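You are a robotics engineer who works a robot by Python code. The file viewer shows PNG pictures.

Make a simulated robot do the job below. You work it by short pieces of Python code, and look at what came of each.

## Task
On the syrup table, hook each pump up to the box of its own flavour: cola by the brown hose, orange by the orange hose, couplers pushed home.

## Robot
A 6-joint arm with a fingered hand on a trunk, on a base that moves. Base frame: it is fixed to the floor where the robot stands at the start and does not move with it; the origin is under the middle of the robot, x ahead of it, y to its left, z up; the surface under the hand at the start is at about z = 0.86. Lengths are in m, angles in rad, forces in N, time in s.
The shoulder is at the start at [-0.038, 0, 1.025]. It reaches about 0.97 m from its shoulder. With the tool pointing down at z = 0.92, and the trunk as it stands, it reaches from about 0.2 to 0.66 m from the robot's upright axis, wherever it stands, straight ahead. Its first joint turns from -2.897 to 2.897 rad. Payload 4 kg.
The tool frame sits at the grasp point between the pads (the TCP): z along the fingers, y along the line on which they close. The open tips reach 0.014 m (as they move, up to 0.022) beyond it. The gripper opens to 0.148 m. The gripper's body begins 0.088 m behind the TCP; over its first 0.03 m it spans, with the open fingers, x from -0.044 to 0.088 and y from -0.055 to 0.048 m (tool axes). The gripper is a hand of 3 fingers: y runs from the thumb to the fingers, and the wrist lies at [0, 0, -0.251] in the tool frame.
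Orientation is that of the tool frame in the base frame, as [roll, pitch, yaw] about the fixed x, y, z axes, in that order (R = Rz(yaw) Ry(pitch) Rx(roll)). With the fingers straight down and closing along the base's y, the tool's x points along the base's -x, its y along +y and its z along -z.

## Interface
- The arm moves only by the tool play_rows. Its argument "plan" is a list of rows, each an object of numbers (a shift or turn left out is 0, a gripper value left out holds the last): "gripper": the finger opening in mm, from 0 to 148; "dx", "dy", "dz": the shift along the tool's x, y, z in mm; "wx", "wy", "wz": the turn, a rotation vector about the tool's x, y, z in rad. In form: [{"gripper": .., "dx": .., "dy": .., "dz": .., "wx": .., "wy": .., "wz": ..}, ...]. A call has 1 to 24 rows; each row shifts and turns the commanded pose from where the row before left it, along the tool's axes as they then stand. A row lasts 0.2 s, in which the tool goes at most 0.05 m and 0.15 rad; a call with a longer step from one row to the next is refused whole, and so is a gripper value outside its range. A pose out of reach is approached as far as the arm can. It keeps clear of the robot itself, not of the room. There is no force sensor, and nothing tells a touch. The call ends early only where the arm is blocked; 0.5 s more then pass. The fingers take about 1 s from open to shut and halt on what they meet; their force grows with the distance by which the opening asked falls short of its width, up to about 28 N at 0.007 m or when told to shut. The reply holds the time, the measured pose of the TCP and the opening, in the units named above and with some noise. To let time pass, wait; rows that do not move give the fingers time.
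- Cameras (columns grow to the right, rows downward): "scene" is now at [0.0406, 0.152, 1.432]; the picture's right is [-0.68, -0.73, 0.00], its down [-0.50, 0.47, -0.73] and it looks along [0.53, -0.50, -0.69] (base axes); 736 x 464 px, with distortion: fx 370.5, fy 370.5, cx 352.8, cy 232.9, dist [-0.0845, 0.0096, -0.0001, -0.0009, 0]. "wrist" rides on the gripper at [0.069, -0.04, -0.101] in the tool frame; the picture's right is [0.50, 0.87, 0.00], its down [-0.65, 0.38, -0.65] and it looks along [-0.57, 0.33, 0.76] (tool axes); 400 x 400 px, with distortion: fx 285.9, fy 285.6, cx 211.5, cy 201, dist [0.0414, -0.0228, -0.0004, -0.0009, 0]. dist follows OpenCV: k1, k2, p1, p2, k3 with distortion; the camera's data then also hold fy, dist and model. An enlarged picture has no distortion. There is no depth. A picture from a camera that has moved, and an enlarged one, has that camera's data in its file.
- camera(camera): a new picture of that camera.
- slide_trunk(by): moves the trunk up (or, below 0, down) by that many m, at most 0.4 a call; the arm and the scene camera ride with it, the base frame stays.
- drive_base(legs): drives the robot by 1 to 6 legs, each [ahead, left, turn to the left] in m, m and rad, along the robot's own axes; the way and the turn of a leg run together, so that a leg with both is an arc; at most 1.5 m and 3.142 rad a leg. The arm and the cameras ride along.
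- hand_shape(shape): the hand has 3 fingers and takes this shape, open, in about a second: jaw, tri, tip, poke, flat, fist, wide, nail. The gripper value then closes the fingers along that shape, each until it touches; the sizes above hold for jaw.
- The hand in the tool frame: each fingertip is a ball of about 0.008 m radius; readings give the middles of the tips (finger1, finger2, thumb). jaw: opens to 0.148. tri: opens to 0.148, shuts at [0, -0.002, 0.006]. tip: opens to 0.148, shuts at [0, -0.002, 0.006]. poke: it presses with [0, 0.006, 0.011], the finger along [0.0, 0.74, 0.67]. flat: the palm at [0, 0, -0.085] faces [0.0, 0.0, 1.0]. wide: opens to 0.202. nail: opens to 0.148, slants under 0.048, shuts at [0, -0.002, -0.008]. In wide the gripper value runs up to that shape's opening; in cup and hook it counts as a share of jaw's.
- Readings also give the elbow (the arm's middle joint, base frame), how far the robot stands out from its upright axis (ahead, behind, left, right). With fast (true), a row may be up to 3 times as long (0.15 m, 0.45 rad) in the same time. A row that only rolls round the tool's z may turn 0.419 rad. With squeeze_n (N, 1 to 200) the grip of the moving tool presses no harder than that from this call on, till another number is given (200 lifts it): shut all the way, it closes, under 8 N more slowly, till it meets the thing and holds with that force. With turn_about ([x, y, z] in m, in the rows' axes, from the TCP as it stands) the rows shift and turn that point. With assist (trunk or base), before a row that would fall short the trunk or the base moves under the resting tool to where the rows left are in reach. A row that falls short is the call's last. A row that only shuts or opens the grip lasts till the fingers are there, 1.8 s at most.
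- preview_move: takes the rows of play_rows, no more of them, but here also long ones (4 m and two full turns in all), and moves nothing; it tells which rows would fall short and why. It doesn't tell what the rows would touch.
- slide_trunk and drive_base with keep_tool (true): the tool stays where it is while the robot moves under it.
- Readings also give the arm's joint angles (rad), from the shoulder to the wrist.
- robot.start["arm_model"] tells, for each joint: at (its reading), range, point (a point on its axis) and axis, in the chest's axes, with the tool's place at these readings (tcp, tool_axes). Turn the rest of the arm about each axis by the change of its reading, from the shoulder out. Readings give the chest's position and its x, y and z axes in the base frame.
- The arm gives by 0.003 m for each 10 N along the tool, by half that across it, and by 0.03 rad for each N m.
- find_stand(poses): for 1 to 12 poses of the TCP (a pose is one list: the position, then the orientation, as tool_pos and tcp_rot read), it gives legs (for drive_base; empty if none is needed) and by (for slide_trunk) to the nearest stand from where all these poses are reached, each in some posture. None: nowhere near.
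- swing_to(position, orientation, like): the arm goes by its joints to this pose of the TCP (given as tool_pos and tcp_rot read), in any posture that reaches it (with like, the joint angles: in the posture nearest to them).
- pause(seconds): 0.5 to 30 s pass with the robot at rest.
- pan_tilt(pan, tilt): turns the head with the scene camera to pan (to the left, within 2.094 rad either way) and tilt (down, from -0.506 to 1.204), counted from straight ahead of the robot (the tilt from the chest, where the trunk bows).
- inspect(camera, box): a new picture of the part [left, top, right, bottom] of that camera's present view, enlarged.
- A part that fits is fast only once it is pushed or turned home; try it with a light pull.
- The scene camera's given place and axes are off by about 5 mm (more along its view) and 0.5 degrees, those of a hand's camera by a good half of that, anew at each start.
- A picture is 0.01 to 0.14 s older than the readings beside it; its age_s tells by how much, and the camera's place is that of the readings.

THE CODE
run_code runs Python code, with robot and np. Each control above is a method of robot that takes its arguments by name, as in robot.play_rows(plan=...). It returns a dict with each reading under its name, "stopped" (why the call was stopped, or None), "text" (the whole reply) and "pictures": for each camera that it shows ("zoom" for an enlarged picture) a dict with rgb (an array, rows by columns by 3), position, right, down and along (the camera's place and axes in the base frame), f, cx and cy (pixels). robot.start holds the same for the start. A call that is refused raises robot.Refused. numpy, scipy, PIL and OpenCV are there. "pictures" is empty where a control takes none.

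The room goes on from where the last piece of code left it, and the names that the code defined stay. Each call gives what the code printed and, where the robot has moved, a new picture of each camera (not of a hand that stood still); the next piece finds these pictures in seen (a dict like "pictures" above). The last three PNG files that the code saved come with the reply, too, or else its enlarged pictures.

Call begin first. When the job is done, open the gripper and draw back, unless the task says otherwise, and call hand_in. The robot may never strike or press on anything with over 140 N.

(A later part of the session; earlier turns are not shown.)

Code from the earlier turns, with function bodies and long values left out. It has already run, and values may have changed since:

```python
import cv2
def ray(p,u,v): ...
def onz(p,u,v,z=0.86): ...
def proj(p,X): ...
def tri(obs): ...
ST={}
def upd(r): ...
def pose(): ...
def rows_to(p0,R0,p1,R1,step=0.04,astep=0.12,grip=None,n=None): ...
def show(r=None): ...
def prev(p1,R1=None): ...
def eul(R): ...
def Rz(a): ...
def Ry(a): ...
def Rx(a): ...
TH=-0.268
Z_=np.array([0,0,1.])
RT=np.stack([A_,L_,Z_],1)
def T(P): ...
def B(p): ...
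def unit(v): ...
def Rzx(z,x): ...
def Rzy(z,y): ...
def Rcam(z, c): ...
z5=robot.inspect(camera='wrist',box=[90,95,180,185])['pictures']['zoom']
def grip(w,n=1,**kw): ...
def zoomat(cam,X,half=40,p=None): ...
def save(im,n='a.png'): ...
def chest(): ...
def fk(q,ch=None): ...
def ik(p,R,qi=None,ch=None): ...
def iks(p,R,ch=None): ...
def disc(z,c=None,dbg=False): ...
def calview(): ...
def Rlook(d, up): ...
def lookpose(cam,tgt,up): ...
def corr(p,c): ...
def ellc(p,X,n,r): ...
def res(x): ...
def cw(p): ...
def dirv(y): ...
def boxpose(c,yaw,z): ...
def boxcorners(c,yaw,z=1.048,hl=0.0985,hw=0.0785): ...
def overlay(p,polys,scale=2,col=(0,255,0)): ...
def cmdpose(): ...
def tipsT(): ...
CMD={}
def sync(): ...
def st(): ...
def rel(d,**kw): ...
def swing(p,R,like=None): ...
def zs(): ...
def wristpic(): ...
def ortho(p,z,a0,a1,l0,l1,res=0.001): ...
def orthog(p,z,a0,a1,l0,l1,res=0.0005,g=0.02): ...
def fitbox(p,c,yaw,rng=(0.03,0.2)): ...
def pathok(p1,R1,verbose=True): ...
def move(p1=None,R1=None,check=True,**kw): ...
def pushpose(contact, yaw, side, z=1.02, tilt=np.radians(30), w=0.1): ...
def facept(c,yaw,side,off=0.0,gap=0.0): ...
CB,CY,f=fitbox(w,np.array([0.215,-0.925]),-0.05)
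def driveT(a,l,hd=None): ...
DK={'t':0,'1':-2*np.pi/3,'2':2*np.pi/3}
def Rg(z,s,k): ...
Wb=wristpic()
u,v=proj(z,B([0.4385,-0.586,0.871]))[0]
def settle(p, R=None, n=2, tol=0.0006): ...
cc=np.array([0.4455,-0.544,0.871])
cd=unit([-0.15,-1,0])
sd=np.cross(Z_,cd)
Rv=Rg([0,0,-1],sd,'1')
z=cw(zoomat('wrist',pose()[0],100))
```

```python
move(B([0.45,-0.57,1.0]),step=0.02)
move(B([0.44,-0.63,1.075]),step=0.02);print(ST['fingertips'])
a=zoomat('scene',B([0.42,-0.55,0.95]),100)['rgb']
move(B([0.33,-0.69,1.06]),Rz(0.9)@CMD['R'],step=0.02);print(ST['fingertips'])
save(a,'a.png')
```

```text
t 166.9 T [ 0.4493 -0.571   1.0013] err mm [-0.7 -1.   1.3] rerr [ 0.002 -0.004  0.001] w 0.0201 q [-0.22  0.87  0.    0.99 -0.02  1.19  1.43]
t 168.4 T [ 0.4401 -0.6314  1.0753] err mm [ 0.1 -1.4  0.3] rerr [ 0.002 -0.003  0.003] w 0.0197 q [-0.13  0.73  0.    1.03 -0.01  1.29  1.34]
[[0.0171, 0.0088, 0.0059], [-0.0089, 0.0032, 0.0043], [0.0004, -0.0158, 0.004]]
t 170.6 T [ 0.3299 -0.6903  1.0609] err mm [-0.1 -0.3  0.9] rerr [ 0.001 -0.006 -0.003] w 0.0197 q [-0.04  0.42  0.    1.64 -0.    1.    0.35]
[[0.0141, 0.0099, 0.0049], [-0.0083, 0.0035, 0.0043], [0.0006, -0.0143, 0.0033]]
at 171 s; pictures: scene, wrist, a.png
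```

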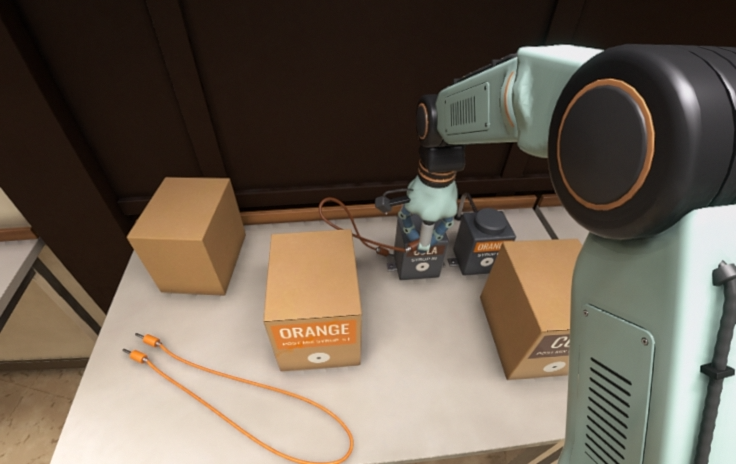

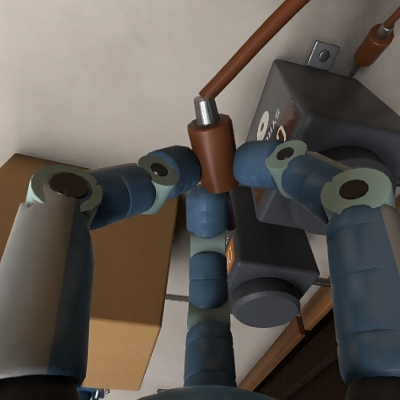

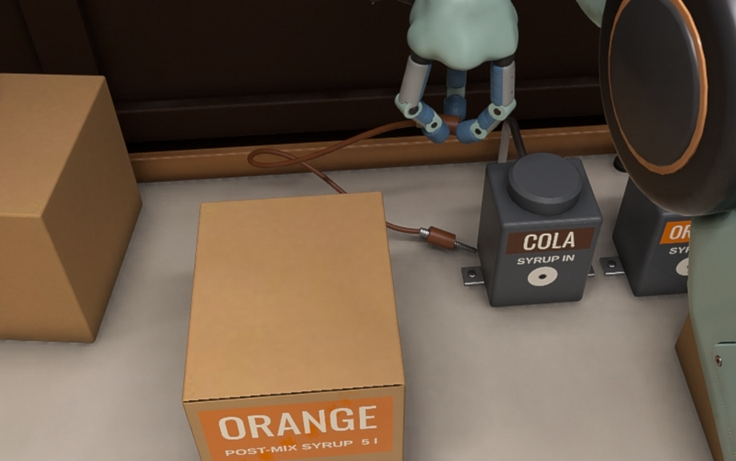

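```python
w=wristpic();zt=pose()[0][2]-0.002
P1=T(onz(w,205,105,zt));P2=T(onz(w,219,180,zt));print(P1,P2,np.degrees(np.arctan2(*(P2-P1)[[1,0]])))
ang=np.arctan2(*(P2-P1)[[1,0]])
move(B([0.26,-0.71,0.98]),Rz(-ang*0.6)@CMD['R'],step=0.02);print(ST['fingertips'])
move(B([0.25,-0.71,0.91]),Rz(-ang*0.4)@CMD['R'],step=0.02);print(ST['fingertips'])
```

```text
[ 0.3169 -0.6537  1.0589] [ 0.3299 -0.6852  1.0589] -67.52681693379778
t 172.4 T [ 0.2595 -0.7099  0.9798] err mm [-0.5  0.1 -0.2] rerr [-0.003 -0.002  0.   ] w 0.0195 q [-0.01  0.39  0.    1.97 -0.    0.69 -0.39]
[[0.0106, 0.0057, 0.0031], [-0.0076, 0.0012, 0.0022], [0.0005, -0.0118, 0.0024]]
t 173.8 T [ 0.2493 -0.7094  0.9089] err mm [-0.7  0.6 -1.1] rerr [-0.002  0.002 -0.004] w 0.0 q [-0.01  0.52  0.    2.02 -0.    0.51 -0.86]
[[0.0054, 0.0031, 0.0064], [-0.0052, 0.0035, 0.0059], [-0.0002, -0.0078, 0.0058]]
at 174 s; pictures: scene, wrist
```

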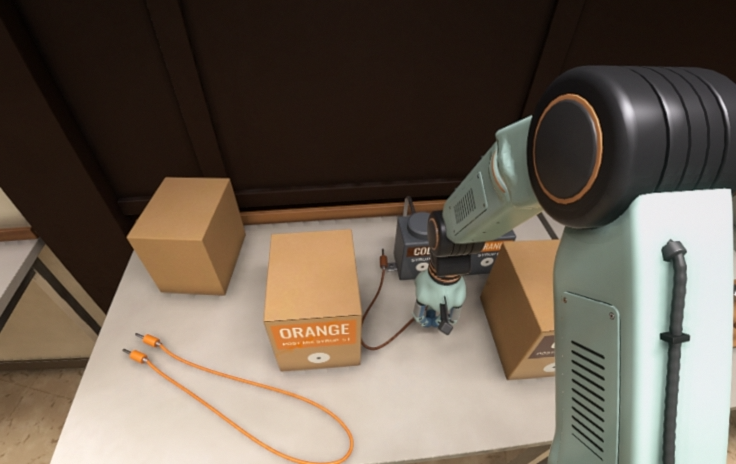

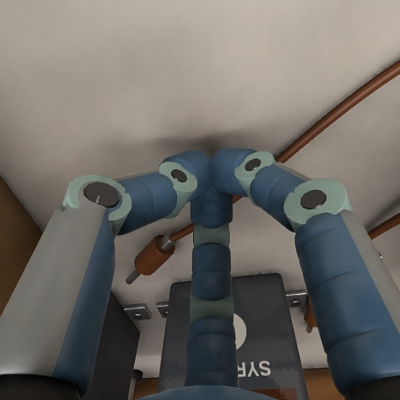

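```python
rel([0,0,0.12],step=0.03,grip=100)
p,R=lookpose([0.20,-0.70,1.20],[0.27,-0.70,0.86],[1,0,0]);print(T(p),RT.T@R[:,2],ik(p,R))
p,R=lookpose([0.16,-0.70,1.22],[0.27,-0.69,0.86],[-1,0,0]);print(T(p),RT.T@R[:,2],ik(p,R))
move(p,R,grip=148)
w=wristpic()
save(orthog(w,0.871,0.10,0.50,-0.86,-0.52,0.0005,0.02),'a.png')
```

```text
t 175.1 T [ 0.2504 -0.7102  1.0298] err mm [ 0.4 -0.2 -0.2] rerr [-0.003  0.001 -0.002] w 0.0973 q [-0.01  0.28  0.    1.96 -0.    0.81 -0.86]
[ 0.2316 -0.7002  1.0753] [ 0.7936 -0.0011 -0.6084] (array([ 0.0411, -0.0454,  0.    ,  2.5656,  2.8623,  0.3296, -0.8026]), np.float64(0.03739278697884142))
[ 0.192  -0.6964  1.0954] [-0.4053  0.0265 -0.9138] (array([-0.0225,  0.319 ,  0.    ,  1.7526,  0.0375,  1.3952, -1.0358]), np.float64(3.381685893007236e-09))
t 176.2 T [ 0.1915 -0.696   1.0964] err mm [-0.4  0.3  1. ] rerr [ 0.002 -0.001  0.002] w 0.1478 q [-0.02  0.32  0.    1.76  0.04  1.4  -1.04]
at 176 s; pictures: scene, wrist, a.png
```

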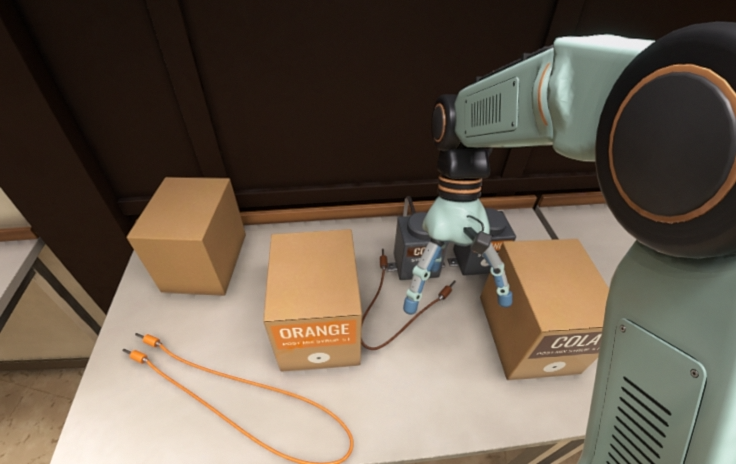

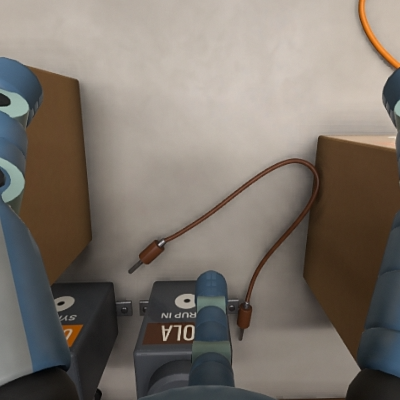

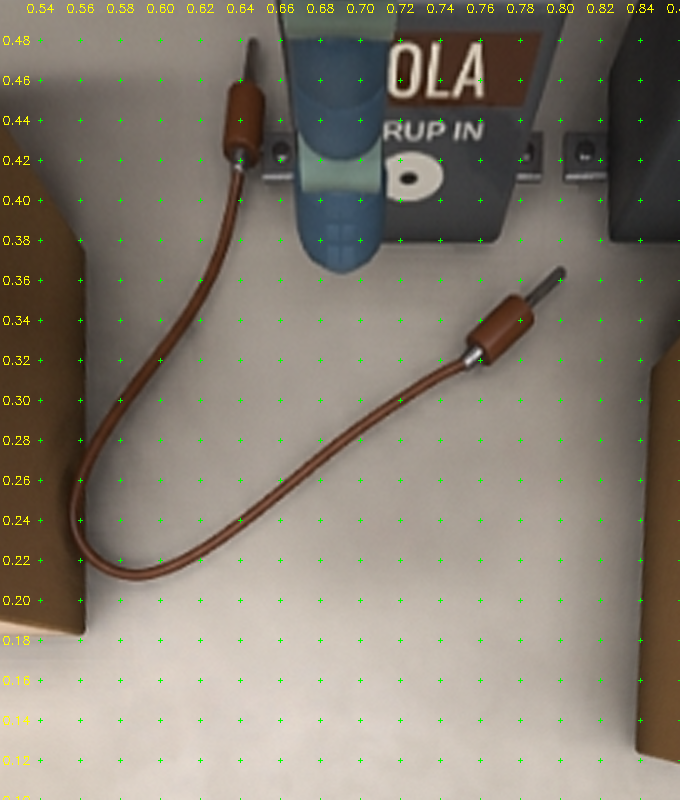

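```python
OBS=dict(orange=([0.282,-0.479],0.0,[0.0985,0.0785],1.048),cola=(list(CB),CY,[0.0985,0.0785],1.048),
 cpump=([0.428,-0.721],0,[0.044,0.05],1.005),opump=([0.428,-0.877],0,[0.044,0.05],1.005),plain=([0.47,-0.20],0.0,[0.115,0.10],1.048),
 table=([0.3,-0.55],0,[0.3,1.6],0.861),wall=([0.8,-0.5],0,[0.19,2],2.5))
def sdf(P,o):
    c,y,h,top=o;Q=(P[:,:2]-c)@Rz(y)[:2,:2];bot=0.82 if top<0.9 else 0.86
    d=np.c_[np.abs(Q)-h,np.abs(P[:,2]-(top+bot)/2)-(top-bot)/2]
    return np.linalg.norm(np.maximum(d,0),axis=1)+np.minimum(d.max(1),0)
UF=np.array([[.866,.5,0],[-.866,.5,0],[0,-1,0]])
def spheres(p,R,w,q=None,ch=None):
    rt=w/2+0.008;S={}
    def seg(a,b,r0,r1,n=6): return np.c_[np.linspace(a,b,n),np.linspace(r0,r1,n)]
    rk=0.047+0.5*(rt-0.018)
    S['fing']=np.vstack([np.vstack([seg(u*.036+[0,0,-.09],u*rk+[0,0,-.04],.011,.011),seg(u*rk+[0,0,-.04],u*rt+[0,0,.006],.011,.008)]) for u in UF])
    ring=np.array([[np.cos(t),np.sin(t),0] for t in np.arange(0,6.28,.5236)])
    S['body']=np.vstack([np.c_[ring*.033+[0,0,zz],np.full(len(ring),.017)] for zz in (-.103,-.12)]+[seg([0,0,-.14],[0,0,-.2],.036,.036)])
    S['cam']=np.array([[.077,-.045,-.112,.022]])
    S['wrist']=seg([0,0,-.215],[0,0,-.251],.05,.06,3)
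    for k in S: S[k]=np.c_[T(p+S[k][:,:3]@R.T),S[k][:,3]]
    if q is not None:
        pts=fk(q,ch)[2];S['fore']=seg(T(pts[5]),T(pts[3]),.055,.075,10);S['upper']=seg(T(pts[3]),T(pts[1]),.08,.08,8)
    return S
def clear(p,R,w=0.04,q=None,ch=None,lim=0.035):
    S=spheres(p,R,w,q,ch);out=[]
    for k,s in S.items():
        for n,o in OBS.items():
            d=(sdf(s[:,:3],o)-s[:,3]).min()
            if d<lim: out.append('%s-%s %.0f'%(k,n,d*1000))
    return out
def chest_at(a,l,hd=0.0):
    cp,cR=chest();x,y,h=ST['robot x, y, heading'];Rr=Rz(TH+hd-h)
    return B([a,l,0])+Rr@(cp-[x,y,0]),Rr@cR
def Rslant(yaw,th,k):
    d=dirv(yaw);return Rg(d*np.sin(th)-Z_*np.cos(th),d*np.cos(th)+Z_*np.sin(th),k)
th=np.radians(58)
for base in ([-0.33,-0.72],[-0.33,-0.82],[-0.40,-0.66]):
  ch=chest_at(*base);print(base)
  for k in 't1':
    for pt,yaw in (([0.33,-0.765,0.882],-0.75),([0.32,-0.72,0.92],0),([0.365,-0.72,0.92],0)):
        R=Rslant(yaw,th,k)
        for q in iks(B(pt),R,ch): print(' ',k,yaw,np.round(q,2),clear(B(pt),R,0.035,q,ch))
```

```text
[-0.33, -0.72]
  t -0.75 [-0.18  0.97  0.    1.63 -1.88  0.81 -0.52] ['fing-cpump 32', 'fing-table -1', 'body-table 31', 'wrist-orange 3', 'fore-orange 8']
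  t -0.75 [-0.18  0.97  0.    1.63  1.26 -0.81  2.62] ['fing-cpump 32', 'fing-table -1', 'body-table 31', 'wrist-orange 3', 'fore-orange 8']
  1 -0.75 [-0.18  0.97  0.    1.63 -1.89  0.81 -2.61] ['fing-cpump 32', 'fing-table -1', 'body-table 31', 'cam-cpump 33', 'wrist-orange 3', 'fore-orange 8']
  1 -0.75 [-0.18  0.97  0.    1.63  1.26 -0.81  0.53] ['fing-cpump 32', 'fing-table -1', 'body-table 31', 'cam-cpump 33', 'wrist-orange 3', 'fore-orange 8']
  1 0 [ 0.    0.78  0.    1.96  0.   -0.7   1.05] []
  1 0 [ 0.    0.83  0.    1.79  0.   -0.59  1.05] ['fing-cpump -8']
[-0.33, -0.82]
  t -0.75 [-0.36  1.01  0.    1.51 -1.66  0.89 -0.64] ['fing-cpump 32', 'fing-table -1', 'body-table 31', 'wrist-orange 3', 'fore-orange 8']
  t -0.75 [-0.36  1.01  0.    1.51  1.48 -0.89  2.5 ] ['fing-cpump 32', 'fing-table -1', 'body-table 31', 'wrist-orange 3', 'fore-orange 8']
  t 0 [-0.21  0.79  0.    1.92 -2.84  0.69 -0.14] ['cam-cola 28']
  t 0 [-0.21  0.79  0.    1.92  0.3  -0.69  3.  ] ['cam-cola 28']
  t 0 [-0.19  0.85  0.    1.75 -2.82  0.58 -0.18] ['fing-cpump -8', 'cam-cola 30']
  t 0 [-0.19  0.85  0.    1.76  0.32 -0.58  2.96] ['fing-cpump -8', 'cam-cola 30']
  1 -0.75 [-0.36  1.01  0.    1.52 -1.66  0.89 -2.73] ['fing-cpump 32', 'fing-table -1', 'body-table 31', 'cam-cpump 33', 'wrist-orange 3', 'fore-orange 8']
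  1 -0.75 [-0.36  1.01  0.    1.52  1.48 -0.89  0.41] ['fing-cpump 32', 'fing-table -1', 'body-table 31', 'cam-cpump 33', 'wrist-orange 3', 'fore-orange 8']
  1 0 [-0.21  0.79  0.    1.92 -2.84  0.69 -2.23] []
  1 0 [-0.21  0.79  0.    1.92  0.3  -0.69  0.91] []
  1 0 [-0.19  0.85  0.    1.76 -2.82  0.58 -2.28] ['fing-cpump -8']
  1 0 [-0.19  0.85  0.    1.76  0.32 -0.58  0.87] ['fing-cpump -8']
[-0.4, -0.66]
  t -0.75 [-0.06  1.07  0.    1.36 -1.82  0.7  -0.74] ['fing-cpump 32', 'fing-table -1', 'body-table 31', 'wrist-orange 3', 'fore-orange 8']
  t -0.75 [-0.06  1.07  0.    1.36  1.32 -0.7   2.41] ['fing-cpump 32', 'fing-table -1', 'body-table 31', 'wrist-orange 3', 'fore-orange 8']
  t 0 [ 0.11  0.95  0.    1.49 -0.23 -0.41 -2.97] ['fing-cpump -8', 'cam-cola 30']
  1 -0.75 [-0.06  1.07  0.    1.36 -1.83  0.7  -2.83] ['fing-cpump 32', 'fing-table -1', 'body-table 31', 'cam-cpump 33', 'wrist-orange 3', 'fore-orange 8']
  1 -0.75 [-0.06  1.07  0.    1.36  1.32 -0.7   0.31] ['fing-cpump 32', 'fing-table -1', 'body-table 31', 'cam-cpump 33', 'wrist-orange 3', 'fore-orange 8']
  1 0 [ 0.12  0.88  0.    1.68 -0.2  -0.53  1.17] []
  1 0 [ 0.11  0.95  0.    1.49 -0.23 -0.41  1.21] ['fing-cpump -8']
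at 176 s; pictures: none, as the robot has not moved
```

```python
move(B([0.25,-0.70,1.2]))
driveT(-0.35,-0.72)
th=np.radians(58)
Rs=Rslant(-0.62,th,'1')
q=np.array([-0.18,0.97,0,1.63,1.26,-0.81,0.53])
for pt in ([0.33,-0.765,0.882],[0.32,-0.757,0.92],[0.31,-0.75,0.97],[0.30,-0.745,1.02],[0.3,-0.745,1.08],[0.3,-0.745,1.15]):
    q,e=ik(B(pt),Rs,q);print(pt,np.round(q,2),round(e,4),clear(B(pt),Rs,0.06,q))
```

```text
t 177.3 T [ 0.2494 -0.7001  1.199 ] err mm [-0.6 -0.1 -1. ] rerr [ 0.002 -0.001  0.002] w 0.1478 q [-0.01  0.38  0.    1.34  0.04  1.75 -1.04]
None [-0.3515 -0.7229  0.    ] 0.01200000000000001
[0.33, -0.765, 0.882] [-0.14  0.96  0.    1.65  1.07 -0.75  0.58] 0.0 ['fing-cpump 27', 'fing-table -6', 'body-table 31', 'wrist-orange 28', 'fore-orange 33']
[0.32, -0.757, 0.92] [-0.16  0.86  0.    1.72  1.12 -0.75  0.54] 0.0 ['fing-table 32', 'wrist-orange 24', 'fore-orange 29']
[0.31, -0.75, 0.97] [-0.18  0.74  0.    1.78  1.19 -0.73  0.46] 0.0 []
[0.3, -0.745, 1.02] [-0.19  0.62  0.    1.83  1.29 -0.72  0.35] 0.0 []
[0.3, -0.745, 1.08] [-0.2   0.51  0.    1.82  1.43 -0.69  0.16] 0.0 []
[0.3, -0.745, 1.15] [-0.2   0.39  0.    1.77  1.63 -0.69 -0.1 ] 0.0 []
at 179 s; pictures: scene, wrist
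```

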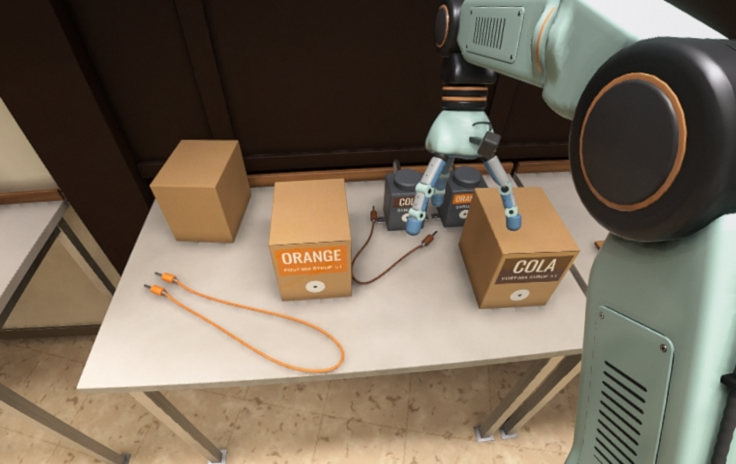

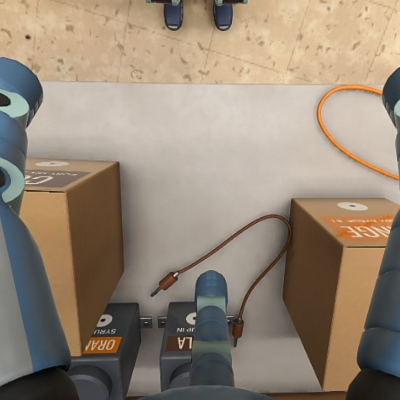

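```python
q,e=ik(B([0.3,-0.745,1.19]),Rs,q)
grip(70)
swing(B([0.3,-0.745,1.19]),Rs,like=q)
move(B([0.30,-0.745,1.02]))
move(B([0.31,-0.75,0.96]),step=0.02)
za=cw(zoomat('wrist',B([0.335,-0.77,0.871]),70))
move(B([0.29,-0.745,0.925]),step=0.02)
zb=cw(zoomat('wrist',B([0.335,-0.77,0.871]),90))
save(np.hstack([orthog(x,0.8715,0.29,0.38,-0.82,-0.72,0.00015,0.01) for x in (za,zb)]),'a.png')
```

```text
t 184.6 T [ 0.3004 -0.7449  1.19  ] err mm [0.4 0.1 0. ] rerr [-0.001 -0.003  0.006] w 0.0696 q [-0.2   0.34  0.    1.72  1.74 -0.7  -0.25]
t 186.1 T [ 0.3013 -0.7441  1.0198] err mm [ 1.3  0.9 -0.2] rerr [-0.001 -0.003  0.006] w 0.0696 q [-0.19  0.63  0.    1.82  1.28 -0.72  0.35]
t 187.4 T [ 0.3115 -0.7491  0.9594] err mm [ 1.5  0.9 -0.6] rerr [-0.001 -0.003  0.006] w 0.0696 q [-0.18  0.76  0.    1.78  1.17 -0.74  0.48]
t 188.3 T [ 0.2904 -0.7432  0.9249] err mm [ 0.4  1.8 -0.1] rerr [-0.001 -0.003  0.008] w 0.0696 q [-0.19  0.82  0.    1.83  1.09 -0.79  0.61]
at 188 s; pictures: scene, wrist, a.png
```

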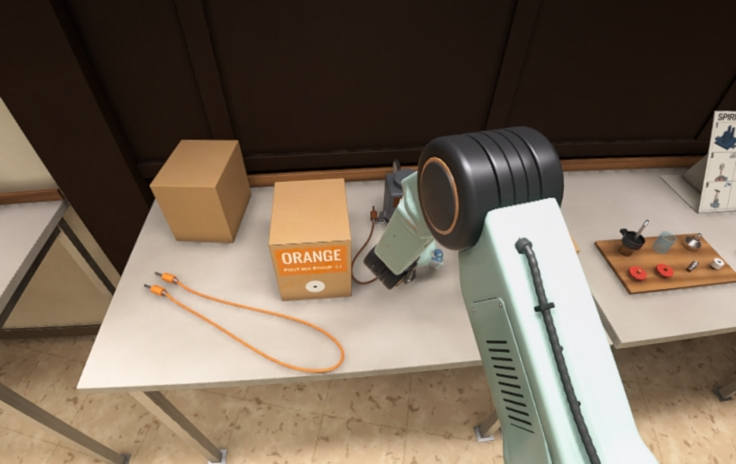

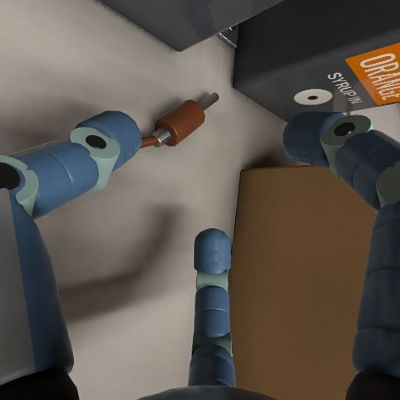

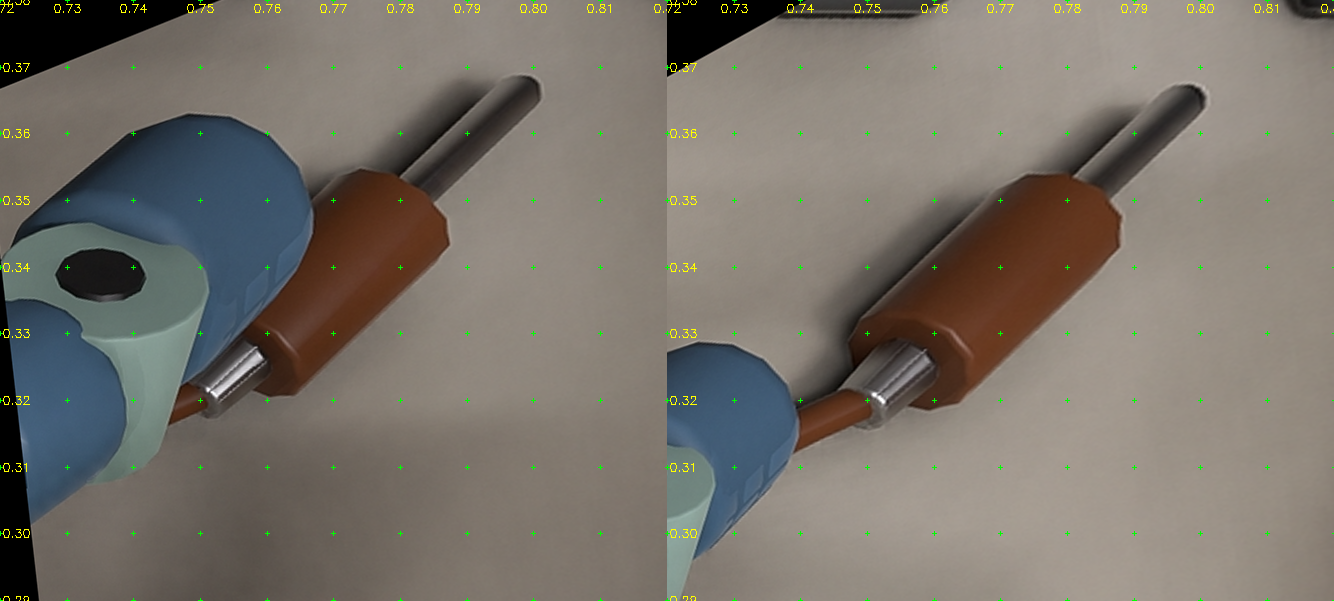

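```python
ZT=0.8615
def grasp_pose(rc,yawc,yawh,th,k,w,soff=0.008,zb=None):
    R=Rslant(yawh,th,k);d=dirv(yawh);zv=d*np.sin(th)-Z_*np.cos(th);sv=d*np.cos(th)+Z_*np.sin(th)
    if zb is None: zb=ZT+0.008
    m=np.r_[rc,zb]+dirv(yawc)*soff
    return B(m-0.006*zv+0.5*(w/2+0.008)*sv),R
rc=np.array([0.3255,-0.757])
p,R=grasp_pose(rc,-0.80,-0.73,th,'1',0.036)
q,e=ik(p,R);print(T(p),q,clear(p,R,0.036,q))
grip(36,squeeze_n=200)
move(p+[0,0,0.025],R,step=0.015);settle(p+[0,0,0.025])
save(zoomat('scene',B([0.2,-0.64,0.98]),60)['rgb'],'b.png')
rel([0,0,-0.02],step=0.005);print(tipsT())
save(zoomat('wrist',pose()[0],100)['rgb'],'a.png')
save(zoomat('scene',B([0.2,-0.64,0.98]),60)['rgb'],'b.png')
```

```text
[ 0.3324 -0.7639  0.8837] [-0.1671  0.9877  0.      1.5636  1.2697 -0.7856  0.4706] ['fing-cpump 30', 'fing-table 1', 'body-table 32', 'cam-cpump 33', 'wrist-orange 5', 'fore-orange 10']
t 190.9 T [ 0.3303 -0.7649  0.9078] err mm [-2.1 -1.  -0.9] rerr [-0.     0.006  0.002] w 0.0353 q [-0.17  0.93  0.    1.59  1.31 -0.78  0.42]
t 191.9 T [ 0.332  -0.7645  0.9096] err mm [-0.4 -0.1  0.1] rerr [-0.     0.006  0.002] w 0.0353 q [-0.17  0.93  0.    1.59  1.31 -0.78  0.42]
t 193.2 T [ 0.3332 -0.7648  0.8891] err mm [ 0.8 -0.4 -0.4] rerr [-0.     0.006  0.003] w 0.0353 q [-0.17  0.98  0.    1.57  1.28 -0.78  0.45]
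[[ 0.3469 -0.7778  0.9071]
 [ 0.3164 -0.7811  0.8747]
 [ 0.3466 -0.7473  0.8747]]
at 193 s; pictures: scene, wrist, a.png, b.png
```

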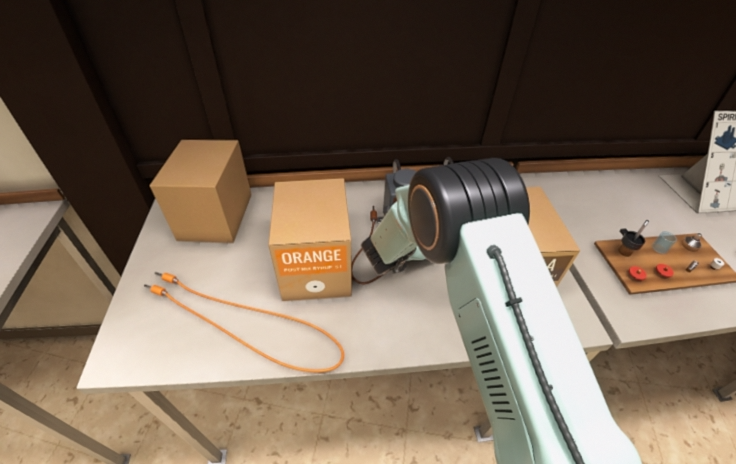

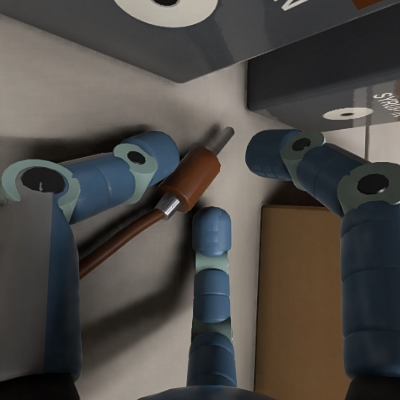

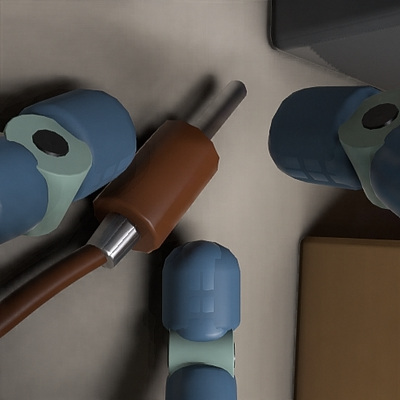

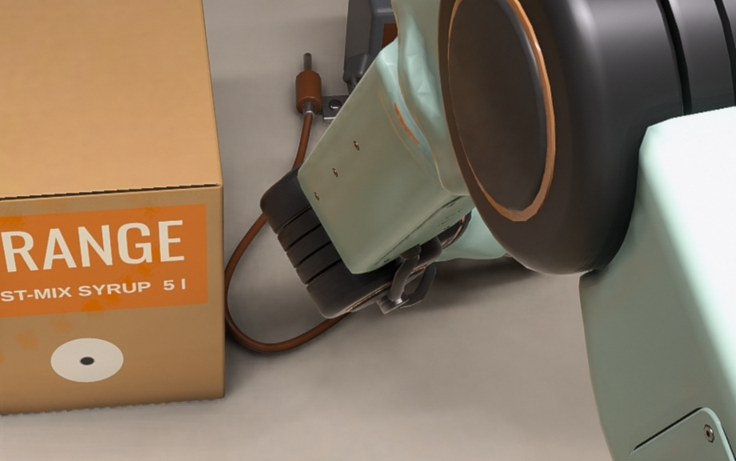

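```python
def tips():
    f=np.array(ST['fingertips']);print(' r mm',np.round(np.linalg.norm(f[:,:2],axis=1)*1000,1),'z',np.round(f[:,2]*1000,1),'h',np.round(tipsT()[:,2],4))
rel([0,0,-0.0055],step=0.003);tips()
grip(29);tips()
rel([0,0,-0.002],step=0.002);tips()
grip(22);tips()
grip(15);st();tips()
a=zoomat('wrist',pose()[0],100)['rgb']
rel([0,0,0.015],step=0.004);tips()
b=zoomat('wrist',pose()[0],100)['rgb']
save(np.hstack([a,b]))
```

```text
t 193.9 T [ 0.3321 -0.7642  0.8831] err mm [-0.3  0.1 -0.9] rerr [-0.     0.006  0.003] w 0.0353 q [-0.17  0.99  0.    1.56  1.28 -0.78  0.46]
 r mm [25.4 26.8 25.6] z [6.4 6.3 6.3] h [0.9011 0.8687 0.8687]
 r mm [12.6 15.3 18.4] z [1.9 2.9 4. ] h [0.8926 0.8761 0.8735]
t 195.9 T [ 0.3325 -0.764   0.883 ] err mm [0.1 0.3 1. ] rerr [-0.     0.006  0.003] w 0.027 q [-0.17  0.99  0.    1.56  1.28 -0.78  0.46]
 r mm [19.9 21.1 20.6] z [6.  4.6 5.3] h [0.8966 0.871  0.8718]
 r mm [ 9.3 15.2 17.3] z [1.9 4.  5. ] h [0.8898 0.8765 0.873 ]
t 198.0 T [ 0.3315 -0.7632  0.8849] err mm [-0.9  1.2  2.9] rerr [-0.003  0.001  0.   ] w 0.0185 q [-0.17  0.99  0.    1.56  1.28 -0.79  0.46]
 r mm [ 1.1 10.4 11.2] z [-3.1  1.6  2.8] h [0.8869 0.8839 0.8785]
t 199.3 T [ 0.3327 -0.7641  0.8975] err mm [0.3 0.3 0.5] rerr [-0.     0.005  0.001] w 0.0146 q [-0.17  0.96  0.    1.58  1.29 -0.78  0.44]
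 r mm [14.5 15.  16.3] z [6.2 6.2 6.1] h [0.9065 0.8876 0.8876]
at 199 s; pictures: scene, wrist, a.png
```

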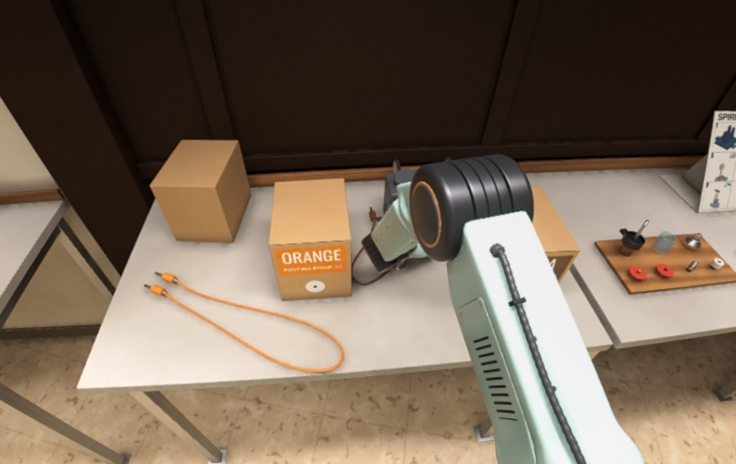

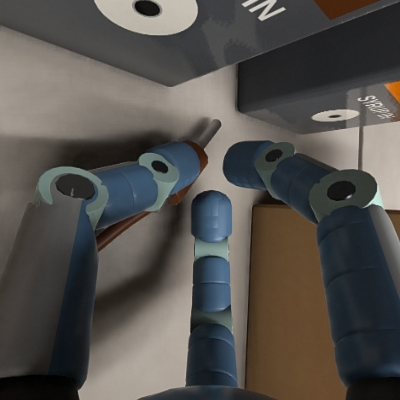

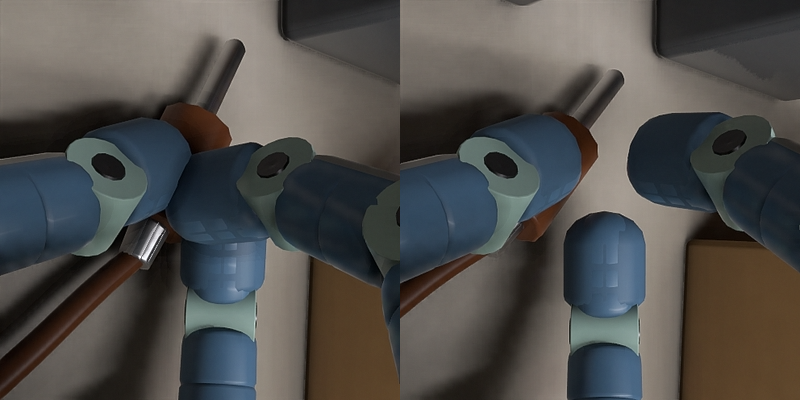

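```python
grip(70)
move(B([0.29,-0.745,0.925]),step=0.02)
zb=cw(zoomat('wrist',B([0.335,-0.77,0.871]),90))
save(orthog(zb,0.8715,0.29,0.38,-0.82,-0.72,0.00015,0.01),'a.png')
```

```text
t 201.4 T [ 0.2893 -0.7455  0.9254] err mm [-0.7 -0.5  0.4] rerr [-0.     0.004  0.001] w 0.0691 q [-0.22  0.84  0.    1.75  1.28 -0.82  0.51]
at 201 s; pictures: scene, wrist, a.png
```

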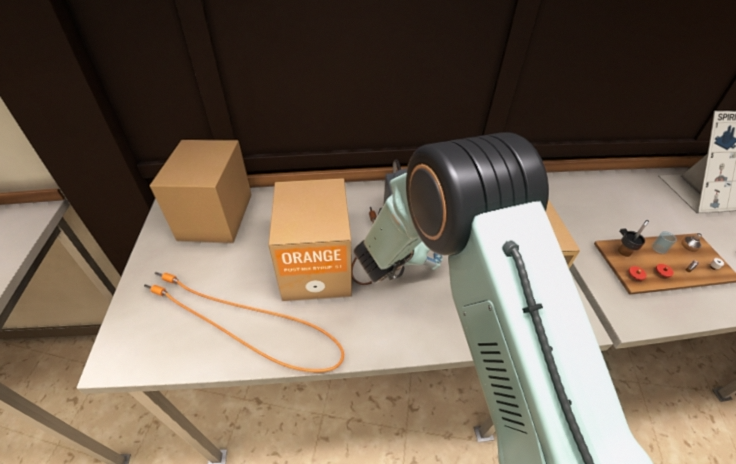

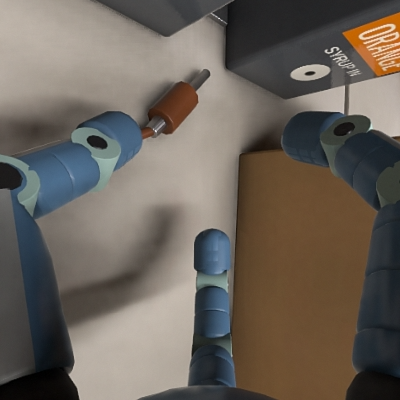

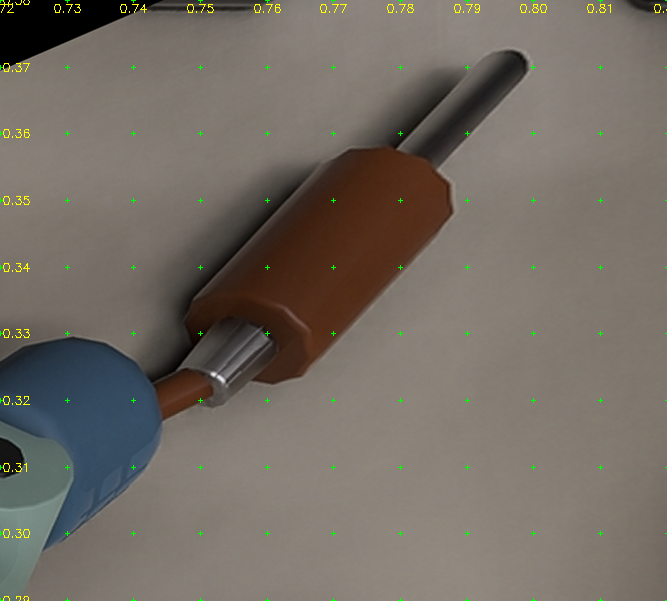

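```python
def tips(rc=None,yaw=None):
    P=tipsT()
    if rc is None: print(' tool mm',np.round(np.array(ST['fingertips'])*1000,1).tolist(),'w',ST['gripper_width']);return
    print(' s,e,h mm',np.round((P-np.r_[rc,ZT+0.01])@Rz(yaw)*1000,1).tolist(),'w',ST['gripper_width'])
rc=np.array([0.329,-0.7575]);yc=-0.76
p,R=grasp_pose(rc,yc,-0.74,th,'1',0.033,soff=0.011,zb=ZT+0.0078)
grip(33,squeeze_n=6)
move(p+[0,0,0.02],R,step=0.015);settle(p+[0,0,0.02]);tips(rc,yc)
rel([0,0,-0.02],step=0.005);tips(rc,yc)
grip(0,squeeze_n=6);st();tips(rc,yc)
upd(robot.pause(seconds=0.6));tips(rc,yc)
a=zoomat('wrist',pose()[0],100)['rgb']
rel([0,0,0.015],step=0.004);tips(rc,yc);tips()
b=zoomat('wrist',pose()[0],100)['rgb']
save(np.hstack([a,b]))
```

```text
t 204.1 T [ 0.3377 -0.7664  0.9034] err mm [-0.3 -0.4  0.5] rerr [-0.001  0.001  0.003] w 0.0322 q [-0.17  0.96  0.    1.55  1.32 -0.78  0.41]
t 205.1 T [ 0.338  -0.7651  0.902 ] err mm [ 0.6  0.9 -0.7] rerr [-0.001  0.001  0.003] w 0.0322 q [-0.17  0.96  0.    1.56  1.31 -0.78  0.41]
 s,e,h mm [[29.4, 0.9, 47.5], [10.5, -19.5, 16.7], [10.7, 21.6, 17.5]] w 0.0322
t 206.4 T [ 0.3359 -0.7653  0.8826] err mm [-1.5  0.8 -0.1] rerr [-0.001  0.001  0.005] w 0.0319 q [-0.17  1.    0.    1.53  1.29 -0.78  0.44]
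 s,e,h mm [[28.0, -0.5, 28.1], [9.2, -21.0, -2.7], [9.3, 20.1, -1.9]] w 0.0319
t 207.1 T [ 0.3359 -0.7653  0.8828] err mm [-1.5  0.8  0.1] rerr [-0.001  0.001  0.003] w 0.0153 q [-0.17  1.    0.    1.53  1.29 -0.78  0.44]
 s,e,h mm [[23.9, 0.1, 22.2], [12.3, -17.1, 0.6], [11.1, 15.4, -0.2]] w 0.0153
 s,e,h mm [[19.6, -0.9, 15.0], [11.2, -17.8, 0.8], [10.4, 16.1, 0.3]] w 0.0162
t 208.9 T [ 0.3386 -0.7664  0.8988] err mm [ 1.2 -0.3  1.1] rerr [0.    0.001 0.004] w 0.0161 q [-0.17  0.97  0.    1.55  1.31 -0.78  0.42]
 s,e,h mm [[19.3, -0.2, 30.2], [13.8, -14.7, 18.2], [13.0, 16.3, 17.0]] w 0.0161
 tool mm [[4.7, 3.3, 3.7], [-14.0, 9.1, 5.1], [0.6, -18.3, 5.7]] w 0.0161
at 209 s; pictures: scene, wrist, a.png
```

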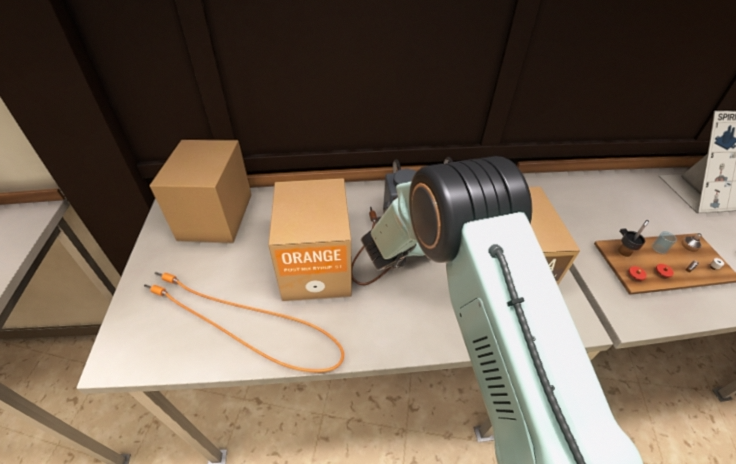

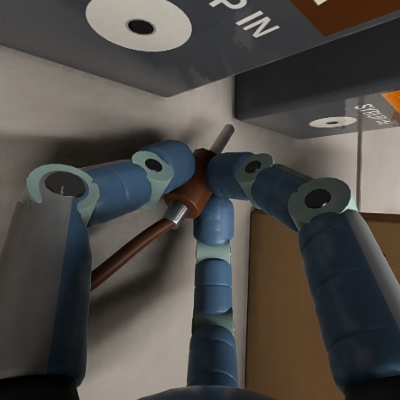

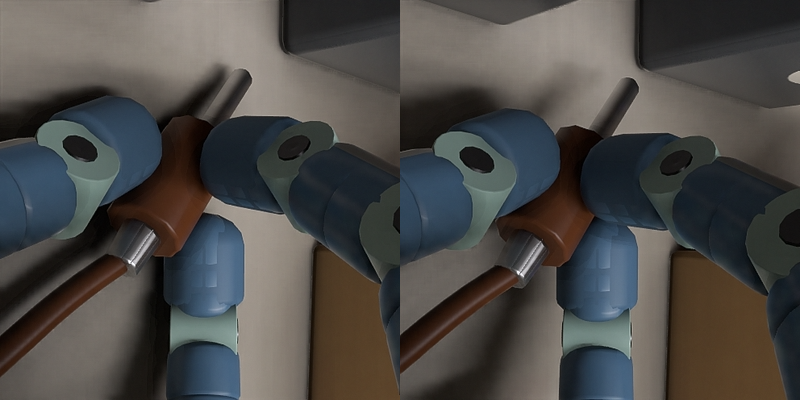

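```python
def circ(yaw):
    P=tipsT()@Rz(yaw)*1000;Q=P[:,1:]
    c=np.linalg.solve(2*(Q[1:]-Q[0]),(Q[1:]**2).sum(1)-(Q[0]**2).sum())
    print(' circle R %.1f, axis z %.1f, tips above axis'%(np.linalg.norm(Q[0]-c),c[1]),np.round(Q[:,1]-c[1],1))
rel([0,0,-0.016],step=0.004);tips(rc,yc);circ(yc)
grip(30);upd(robot.pause(seconds=0.5));tips(rc,yc)
for i in range(3):
    rel([0,0,-0.002],step=0.002);tips(rc,yc);tips()
save(zoomat('wrist',pose()[0],100)['rgb'])
```

```text
t 210.4 T [ 0.3382 -0.7671  0.883 ] err mm [ 0.8 -1.1  1.3] rerr [-0.001 -0.001  0.005] w 0.0165 q [-0.17  1.    0.    1.53  1.29 -0.78  0.44]
 s,e,h mm [[19.5, -1.0, 14.4], [14.0, -15.5, 2.4], [13.2, 15.5, 1.2]] w 0.0165
 circle R 15.8, axis z 870.1, tips above axis [15.8  3.8  2.6]
 s,e,h mm [[29.0, 0.2, 27.2], [10.1, -18.9, -2.6], [9.8, 20.4, -2.2]] w 0.0311
t 212.6 T [ 0.3375 -0.7647  0.882 ] err mm [0.1 1.3 2.3] rerr [-0.    -0.001  0.003] w 0.0306 q [-0.17  1.    0.    1.53  1.29 -0.78  0.45]
 s,e,h mm [[28.8, 0.3, 27.1], [9.9, -18.8, -2.7], [9.6, 20.5, -2.3]] w 0.0306
 tool mm [[20.0, 12.3, 6.2], [-20.1, 10.7, 5.6], [0.1, -23.0, 5.9]] w 0.0306
t 213.2 T [ 0.3379 -0.7643  0.8814] err mm [0.5 1.7 3.7] rerr [ 0.    -0.007  0.006] w 0.0304 q [-0.17  1.    0.    1.53  1.29 -0.79  0.46]
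 s,e,h mm [[28.7, 0.9, 26.6], [11.8, -18.7, -3.5], [10.2, 20.3, -2.6]] w 0.0304
 tool mm [[20.0, 12.3, 6.2], [-19.7, 11.7, 7.1], [0.1, -22.0, 6.3]] w 0.0304
t 214.1 T [ 0.3378 -0.7659  0.8818] err mm [0.4 0.2 6.1] rerr [ 0.    -0.01   0.006] w 0.0313 q [-0.17  1.01  0.    1.53  1.28 -0.79  0.46]
 s,e,h mm [[29.7, -0.4, 27.0], [12.5, -19.5, -1.5], [9.7, 19.9, -2.1]] w 0.0313
 tool mm [[20.0, 12.3, 6.2], [-18.4, 11.9, 6.0], [-0.2, -23.1, 4.9]] w 0.0313
at 214 s; pictures: scene, wrist, a.png
```

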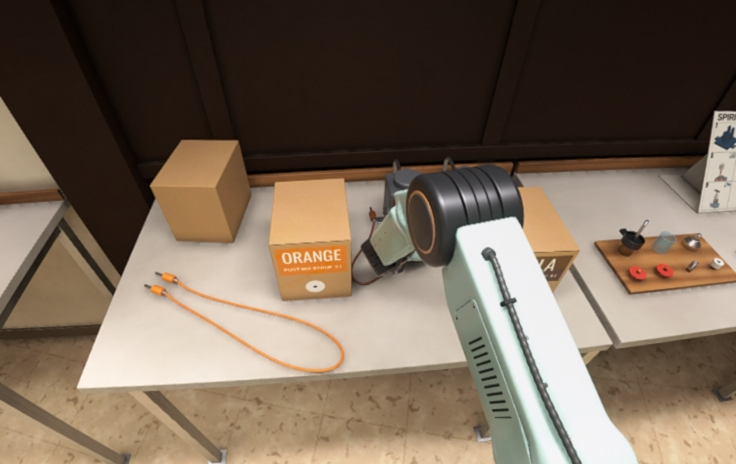

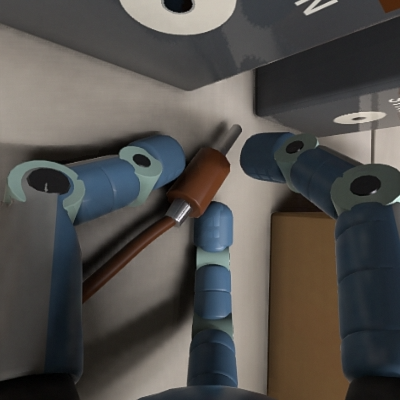

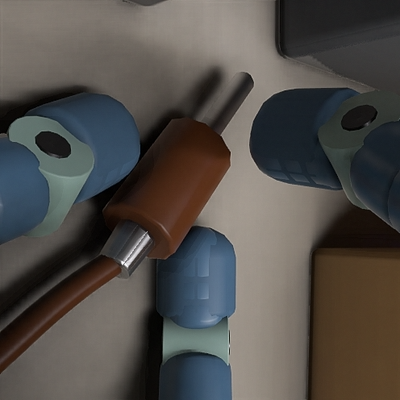

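```python
rel([0,0,0.003],step=0.002);tips(rc,yc)
grip(0,squeeze_n=6);upd(robot.pause(seconds=0.8));st();tips(rc,yc);circ(yc)
rel([0,0,0.018],step=0.004);tips(rc,yc);tips();circ(yc)
upd(robot.pause(seconds=2));tips();circ(yc)
save(zoomat('wrist',pose()[0],100)['rgb'])
```

```text
t 215.0 T [ 0.3372 -0.7653  0.8817] err mm [-0.2  0.7  3. ] rerr [-0.    -0.005  0.005] w 0.0305 q [-0.17  1.    0.    1.53  1.28 -0.78  0.45]
 s,e,h mm [[29.0, -0.3, 26.9], [10.4, -19.5, -3.4], [9.3, 20.7, -2.8]] w 0.0305
t 216.5 T [ 0.338  -0.765   0.8792] err mm [0.6 1.1 0.5] rerr [-0.002 -0.001  0.003] w 0.0154 q [-0.17  1.01  0.    1.53  1.29 -0.78  0.45]
 s,e,h mm [[22.2, 2.3, 12.7], [13.5, -13.7, -2.2], [11.6, 15.7, -3.1]] w 0.0154
 circle R 14.8, axis z 869.5, tips above axis [14.7 -0.2 -1.1]
t 218.0 T [ 0.3368 -0.7648  0.8969] err mm [-0.5  1.3  0.2] rerr [-0.001  0.001  0.002] w 0.0162 q [-0.17  0.97  0.    1.55  1.31 -0.78  0.42]
 s,e,h mm [[20.8, 0.5, 30.8], [11.7, -15.3, 15.2], [10.5, 15.7, 14.4]] w 0.0162
 tool mm [[8.7, 4.8, 5.7], [-14.9, 9.2, 6.0], [-0.2, -18.1, 5.9]] w 0.0162
 circle R 15.5, axis z 886.8, tips above axis [15.5 -0.1 -0.9]
 tool mm [[7.9, 4.5, 5.1], [-15.9, 7.6, 6.3], [-0.2, -18.1, 5.9]] w 0.0155
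 circle R 15.1, axis z 886.9, tips above axis [15.1 -1.7 -0.9]
at 220 s; pictures: scene, wrist, a.png
```

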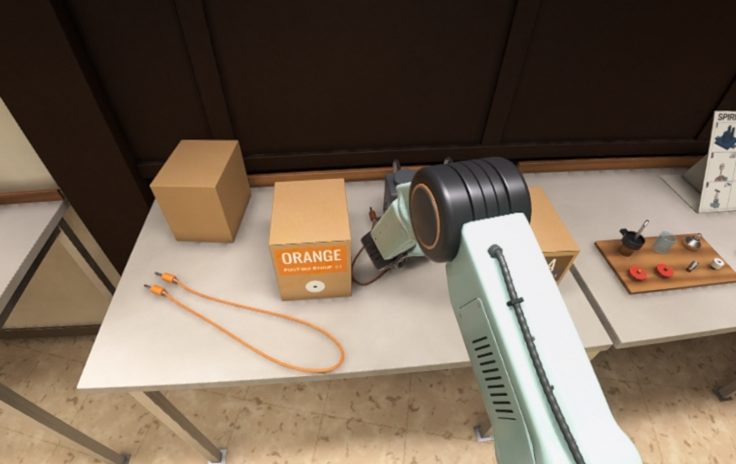

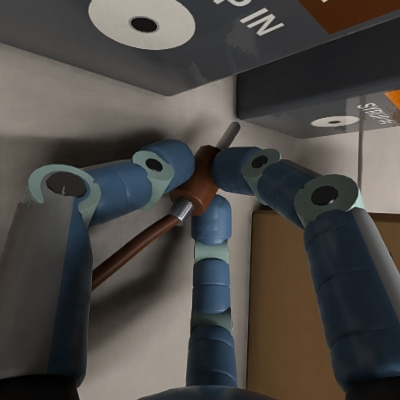

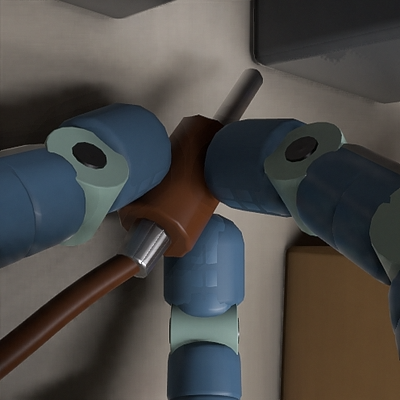

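```python
def hires(cam,box,n=2,m=None):
    # tiles enlarged pictures into one undistorted picture
    l,t,r,b=box;m=m or n
    full=robot.inspect(camera=cam,box=[int(x) for x in box])['pictures']['zoom']
    s=max(n,m);H,Wd=full['rgb'].shape[:2]
    out=cv2.resize(full['rgb'],(Wd*s,H*s),interpolation=cv2.INTER_CUBIC)
    P=dict(full);P['f']=full['f']*s;P['cx']=(full['cx']+0.5)*s-0.5;P['cy']=(full['cy']+0.5)*s-0.5
    for i in range(n):
        for j in range(m):
            bx=[int(l+(r-l)*i/n)-1,int(t+(b-t)*j/m)-1,int(l+(r-l)*(i+1)/n)+2,int(t+(b-t)*(j+1)/m)+2]
            z=robot.inspect(camera=cam,box=bx)['pictures']['zoom'];k=P['f']/z['f']
            M=np.array([[k,0,P['cx']-k*z['cx']],[0,k,P['cy']-k*z['cy']]])
            wv=cv2.warpAffine(z['rgb'],M,(Wd*s,H*s),flags=cv2.INTER_CUBIC);mk=cv2.warpAffine(np.pad(np.ones((z['rgb'].shape[0]-4,z['rgb'].shape[1]-4),np.uint8),2),M,(Wd*s,H*s),flags=cv2.INTER_NEAREST)>0
            out[mk]=wv[mk]
    P['rgb']=out;return P
R0s=Rslant(0,th,'1')
move(B([0.315,-0.745,0.915]),Rslant(-0.4,th,'1'),step=0.01,astep=0.05);tips();circ(-0.4)
move(B([0.30,-0.72,0.926]),R0s,step=0.01,astep=0.05);tips();circ(0)
H1=cw(hires('wrist',[150,60,310,220],2));save(H1['rgb'],'a.png')
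save(zoomat('scene',B([0.35,-0.72,0.92]),40)['rgb'],'b.png')
```

```text
t 221.8 T [ 0.3144 -0.7441  0.9155] err mm [-0.6  0.9  0.5] rerr [-0.001 -0.002  0.002] w 0.0155 q [-0.11  0.83  0.    1.83  0.72 -0.7   0.74]
 tool mm [[7.9, 4.8, 5.3], [-14.8, 8.9, 6.6], [-0.2, -18.1, 5.9]] w 0.0155
 circle R 15.3, axis z 905.2, tips above axis [15.3 -0.3 -0.7]
t 223.8 T [ 0.3002 -0.7199  0.9255] err mm [ 0.2  0.1 -0.5] rerr [-0.002  0.002 -0.001] w 0.0155 q [ 0.    0.76  0.    1.97  0.01 -0.69  1.04]
 tool mm [[7.9, 4.8, 5.3], [-14.8, 8.9, 6.6], [0.4, -17.2, 4.8]] w 0.0155
 circle R 15.1, axis z 915.4, tips above axis [15.1 -0.5  0.5]
at 224 s; pictures: scene, wrist, a.png, b.png
```

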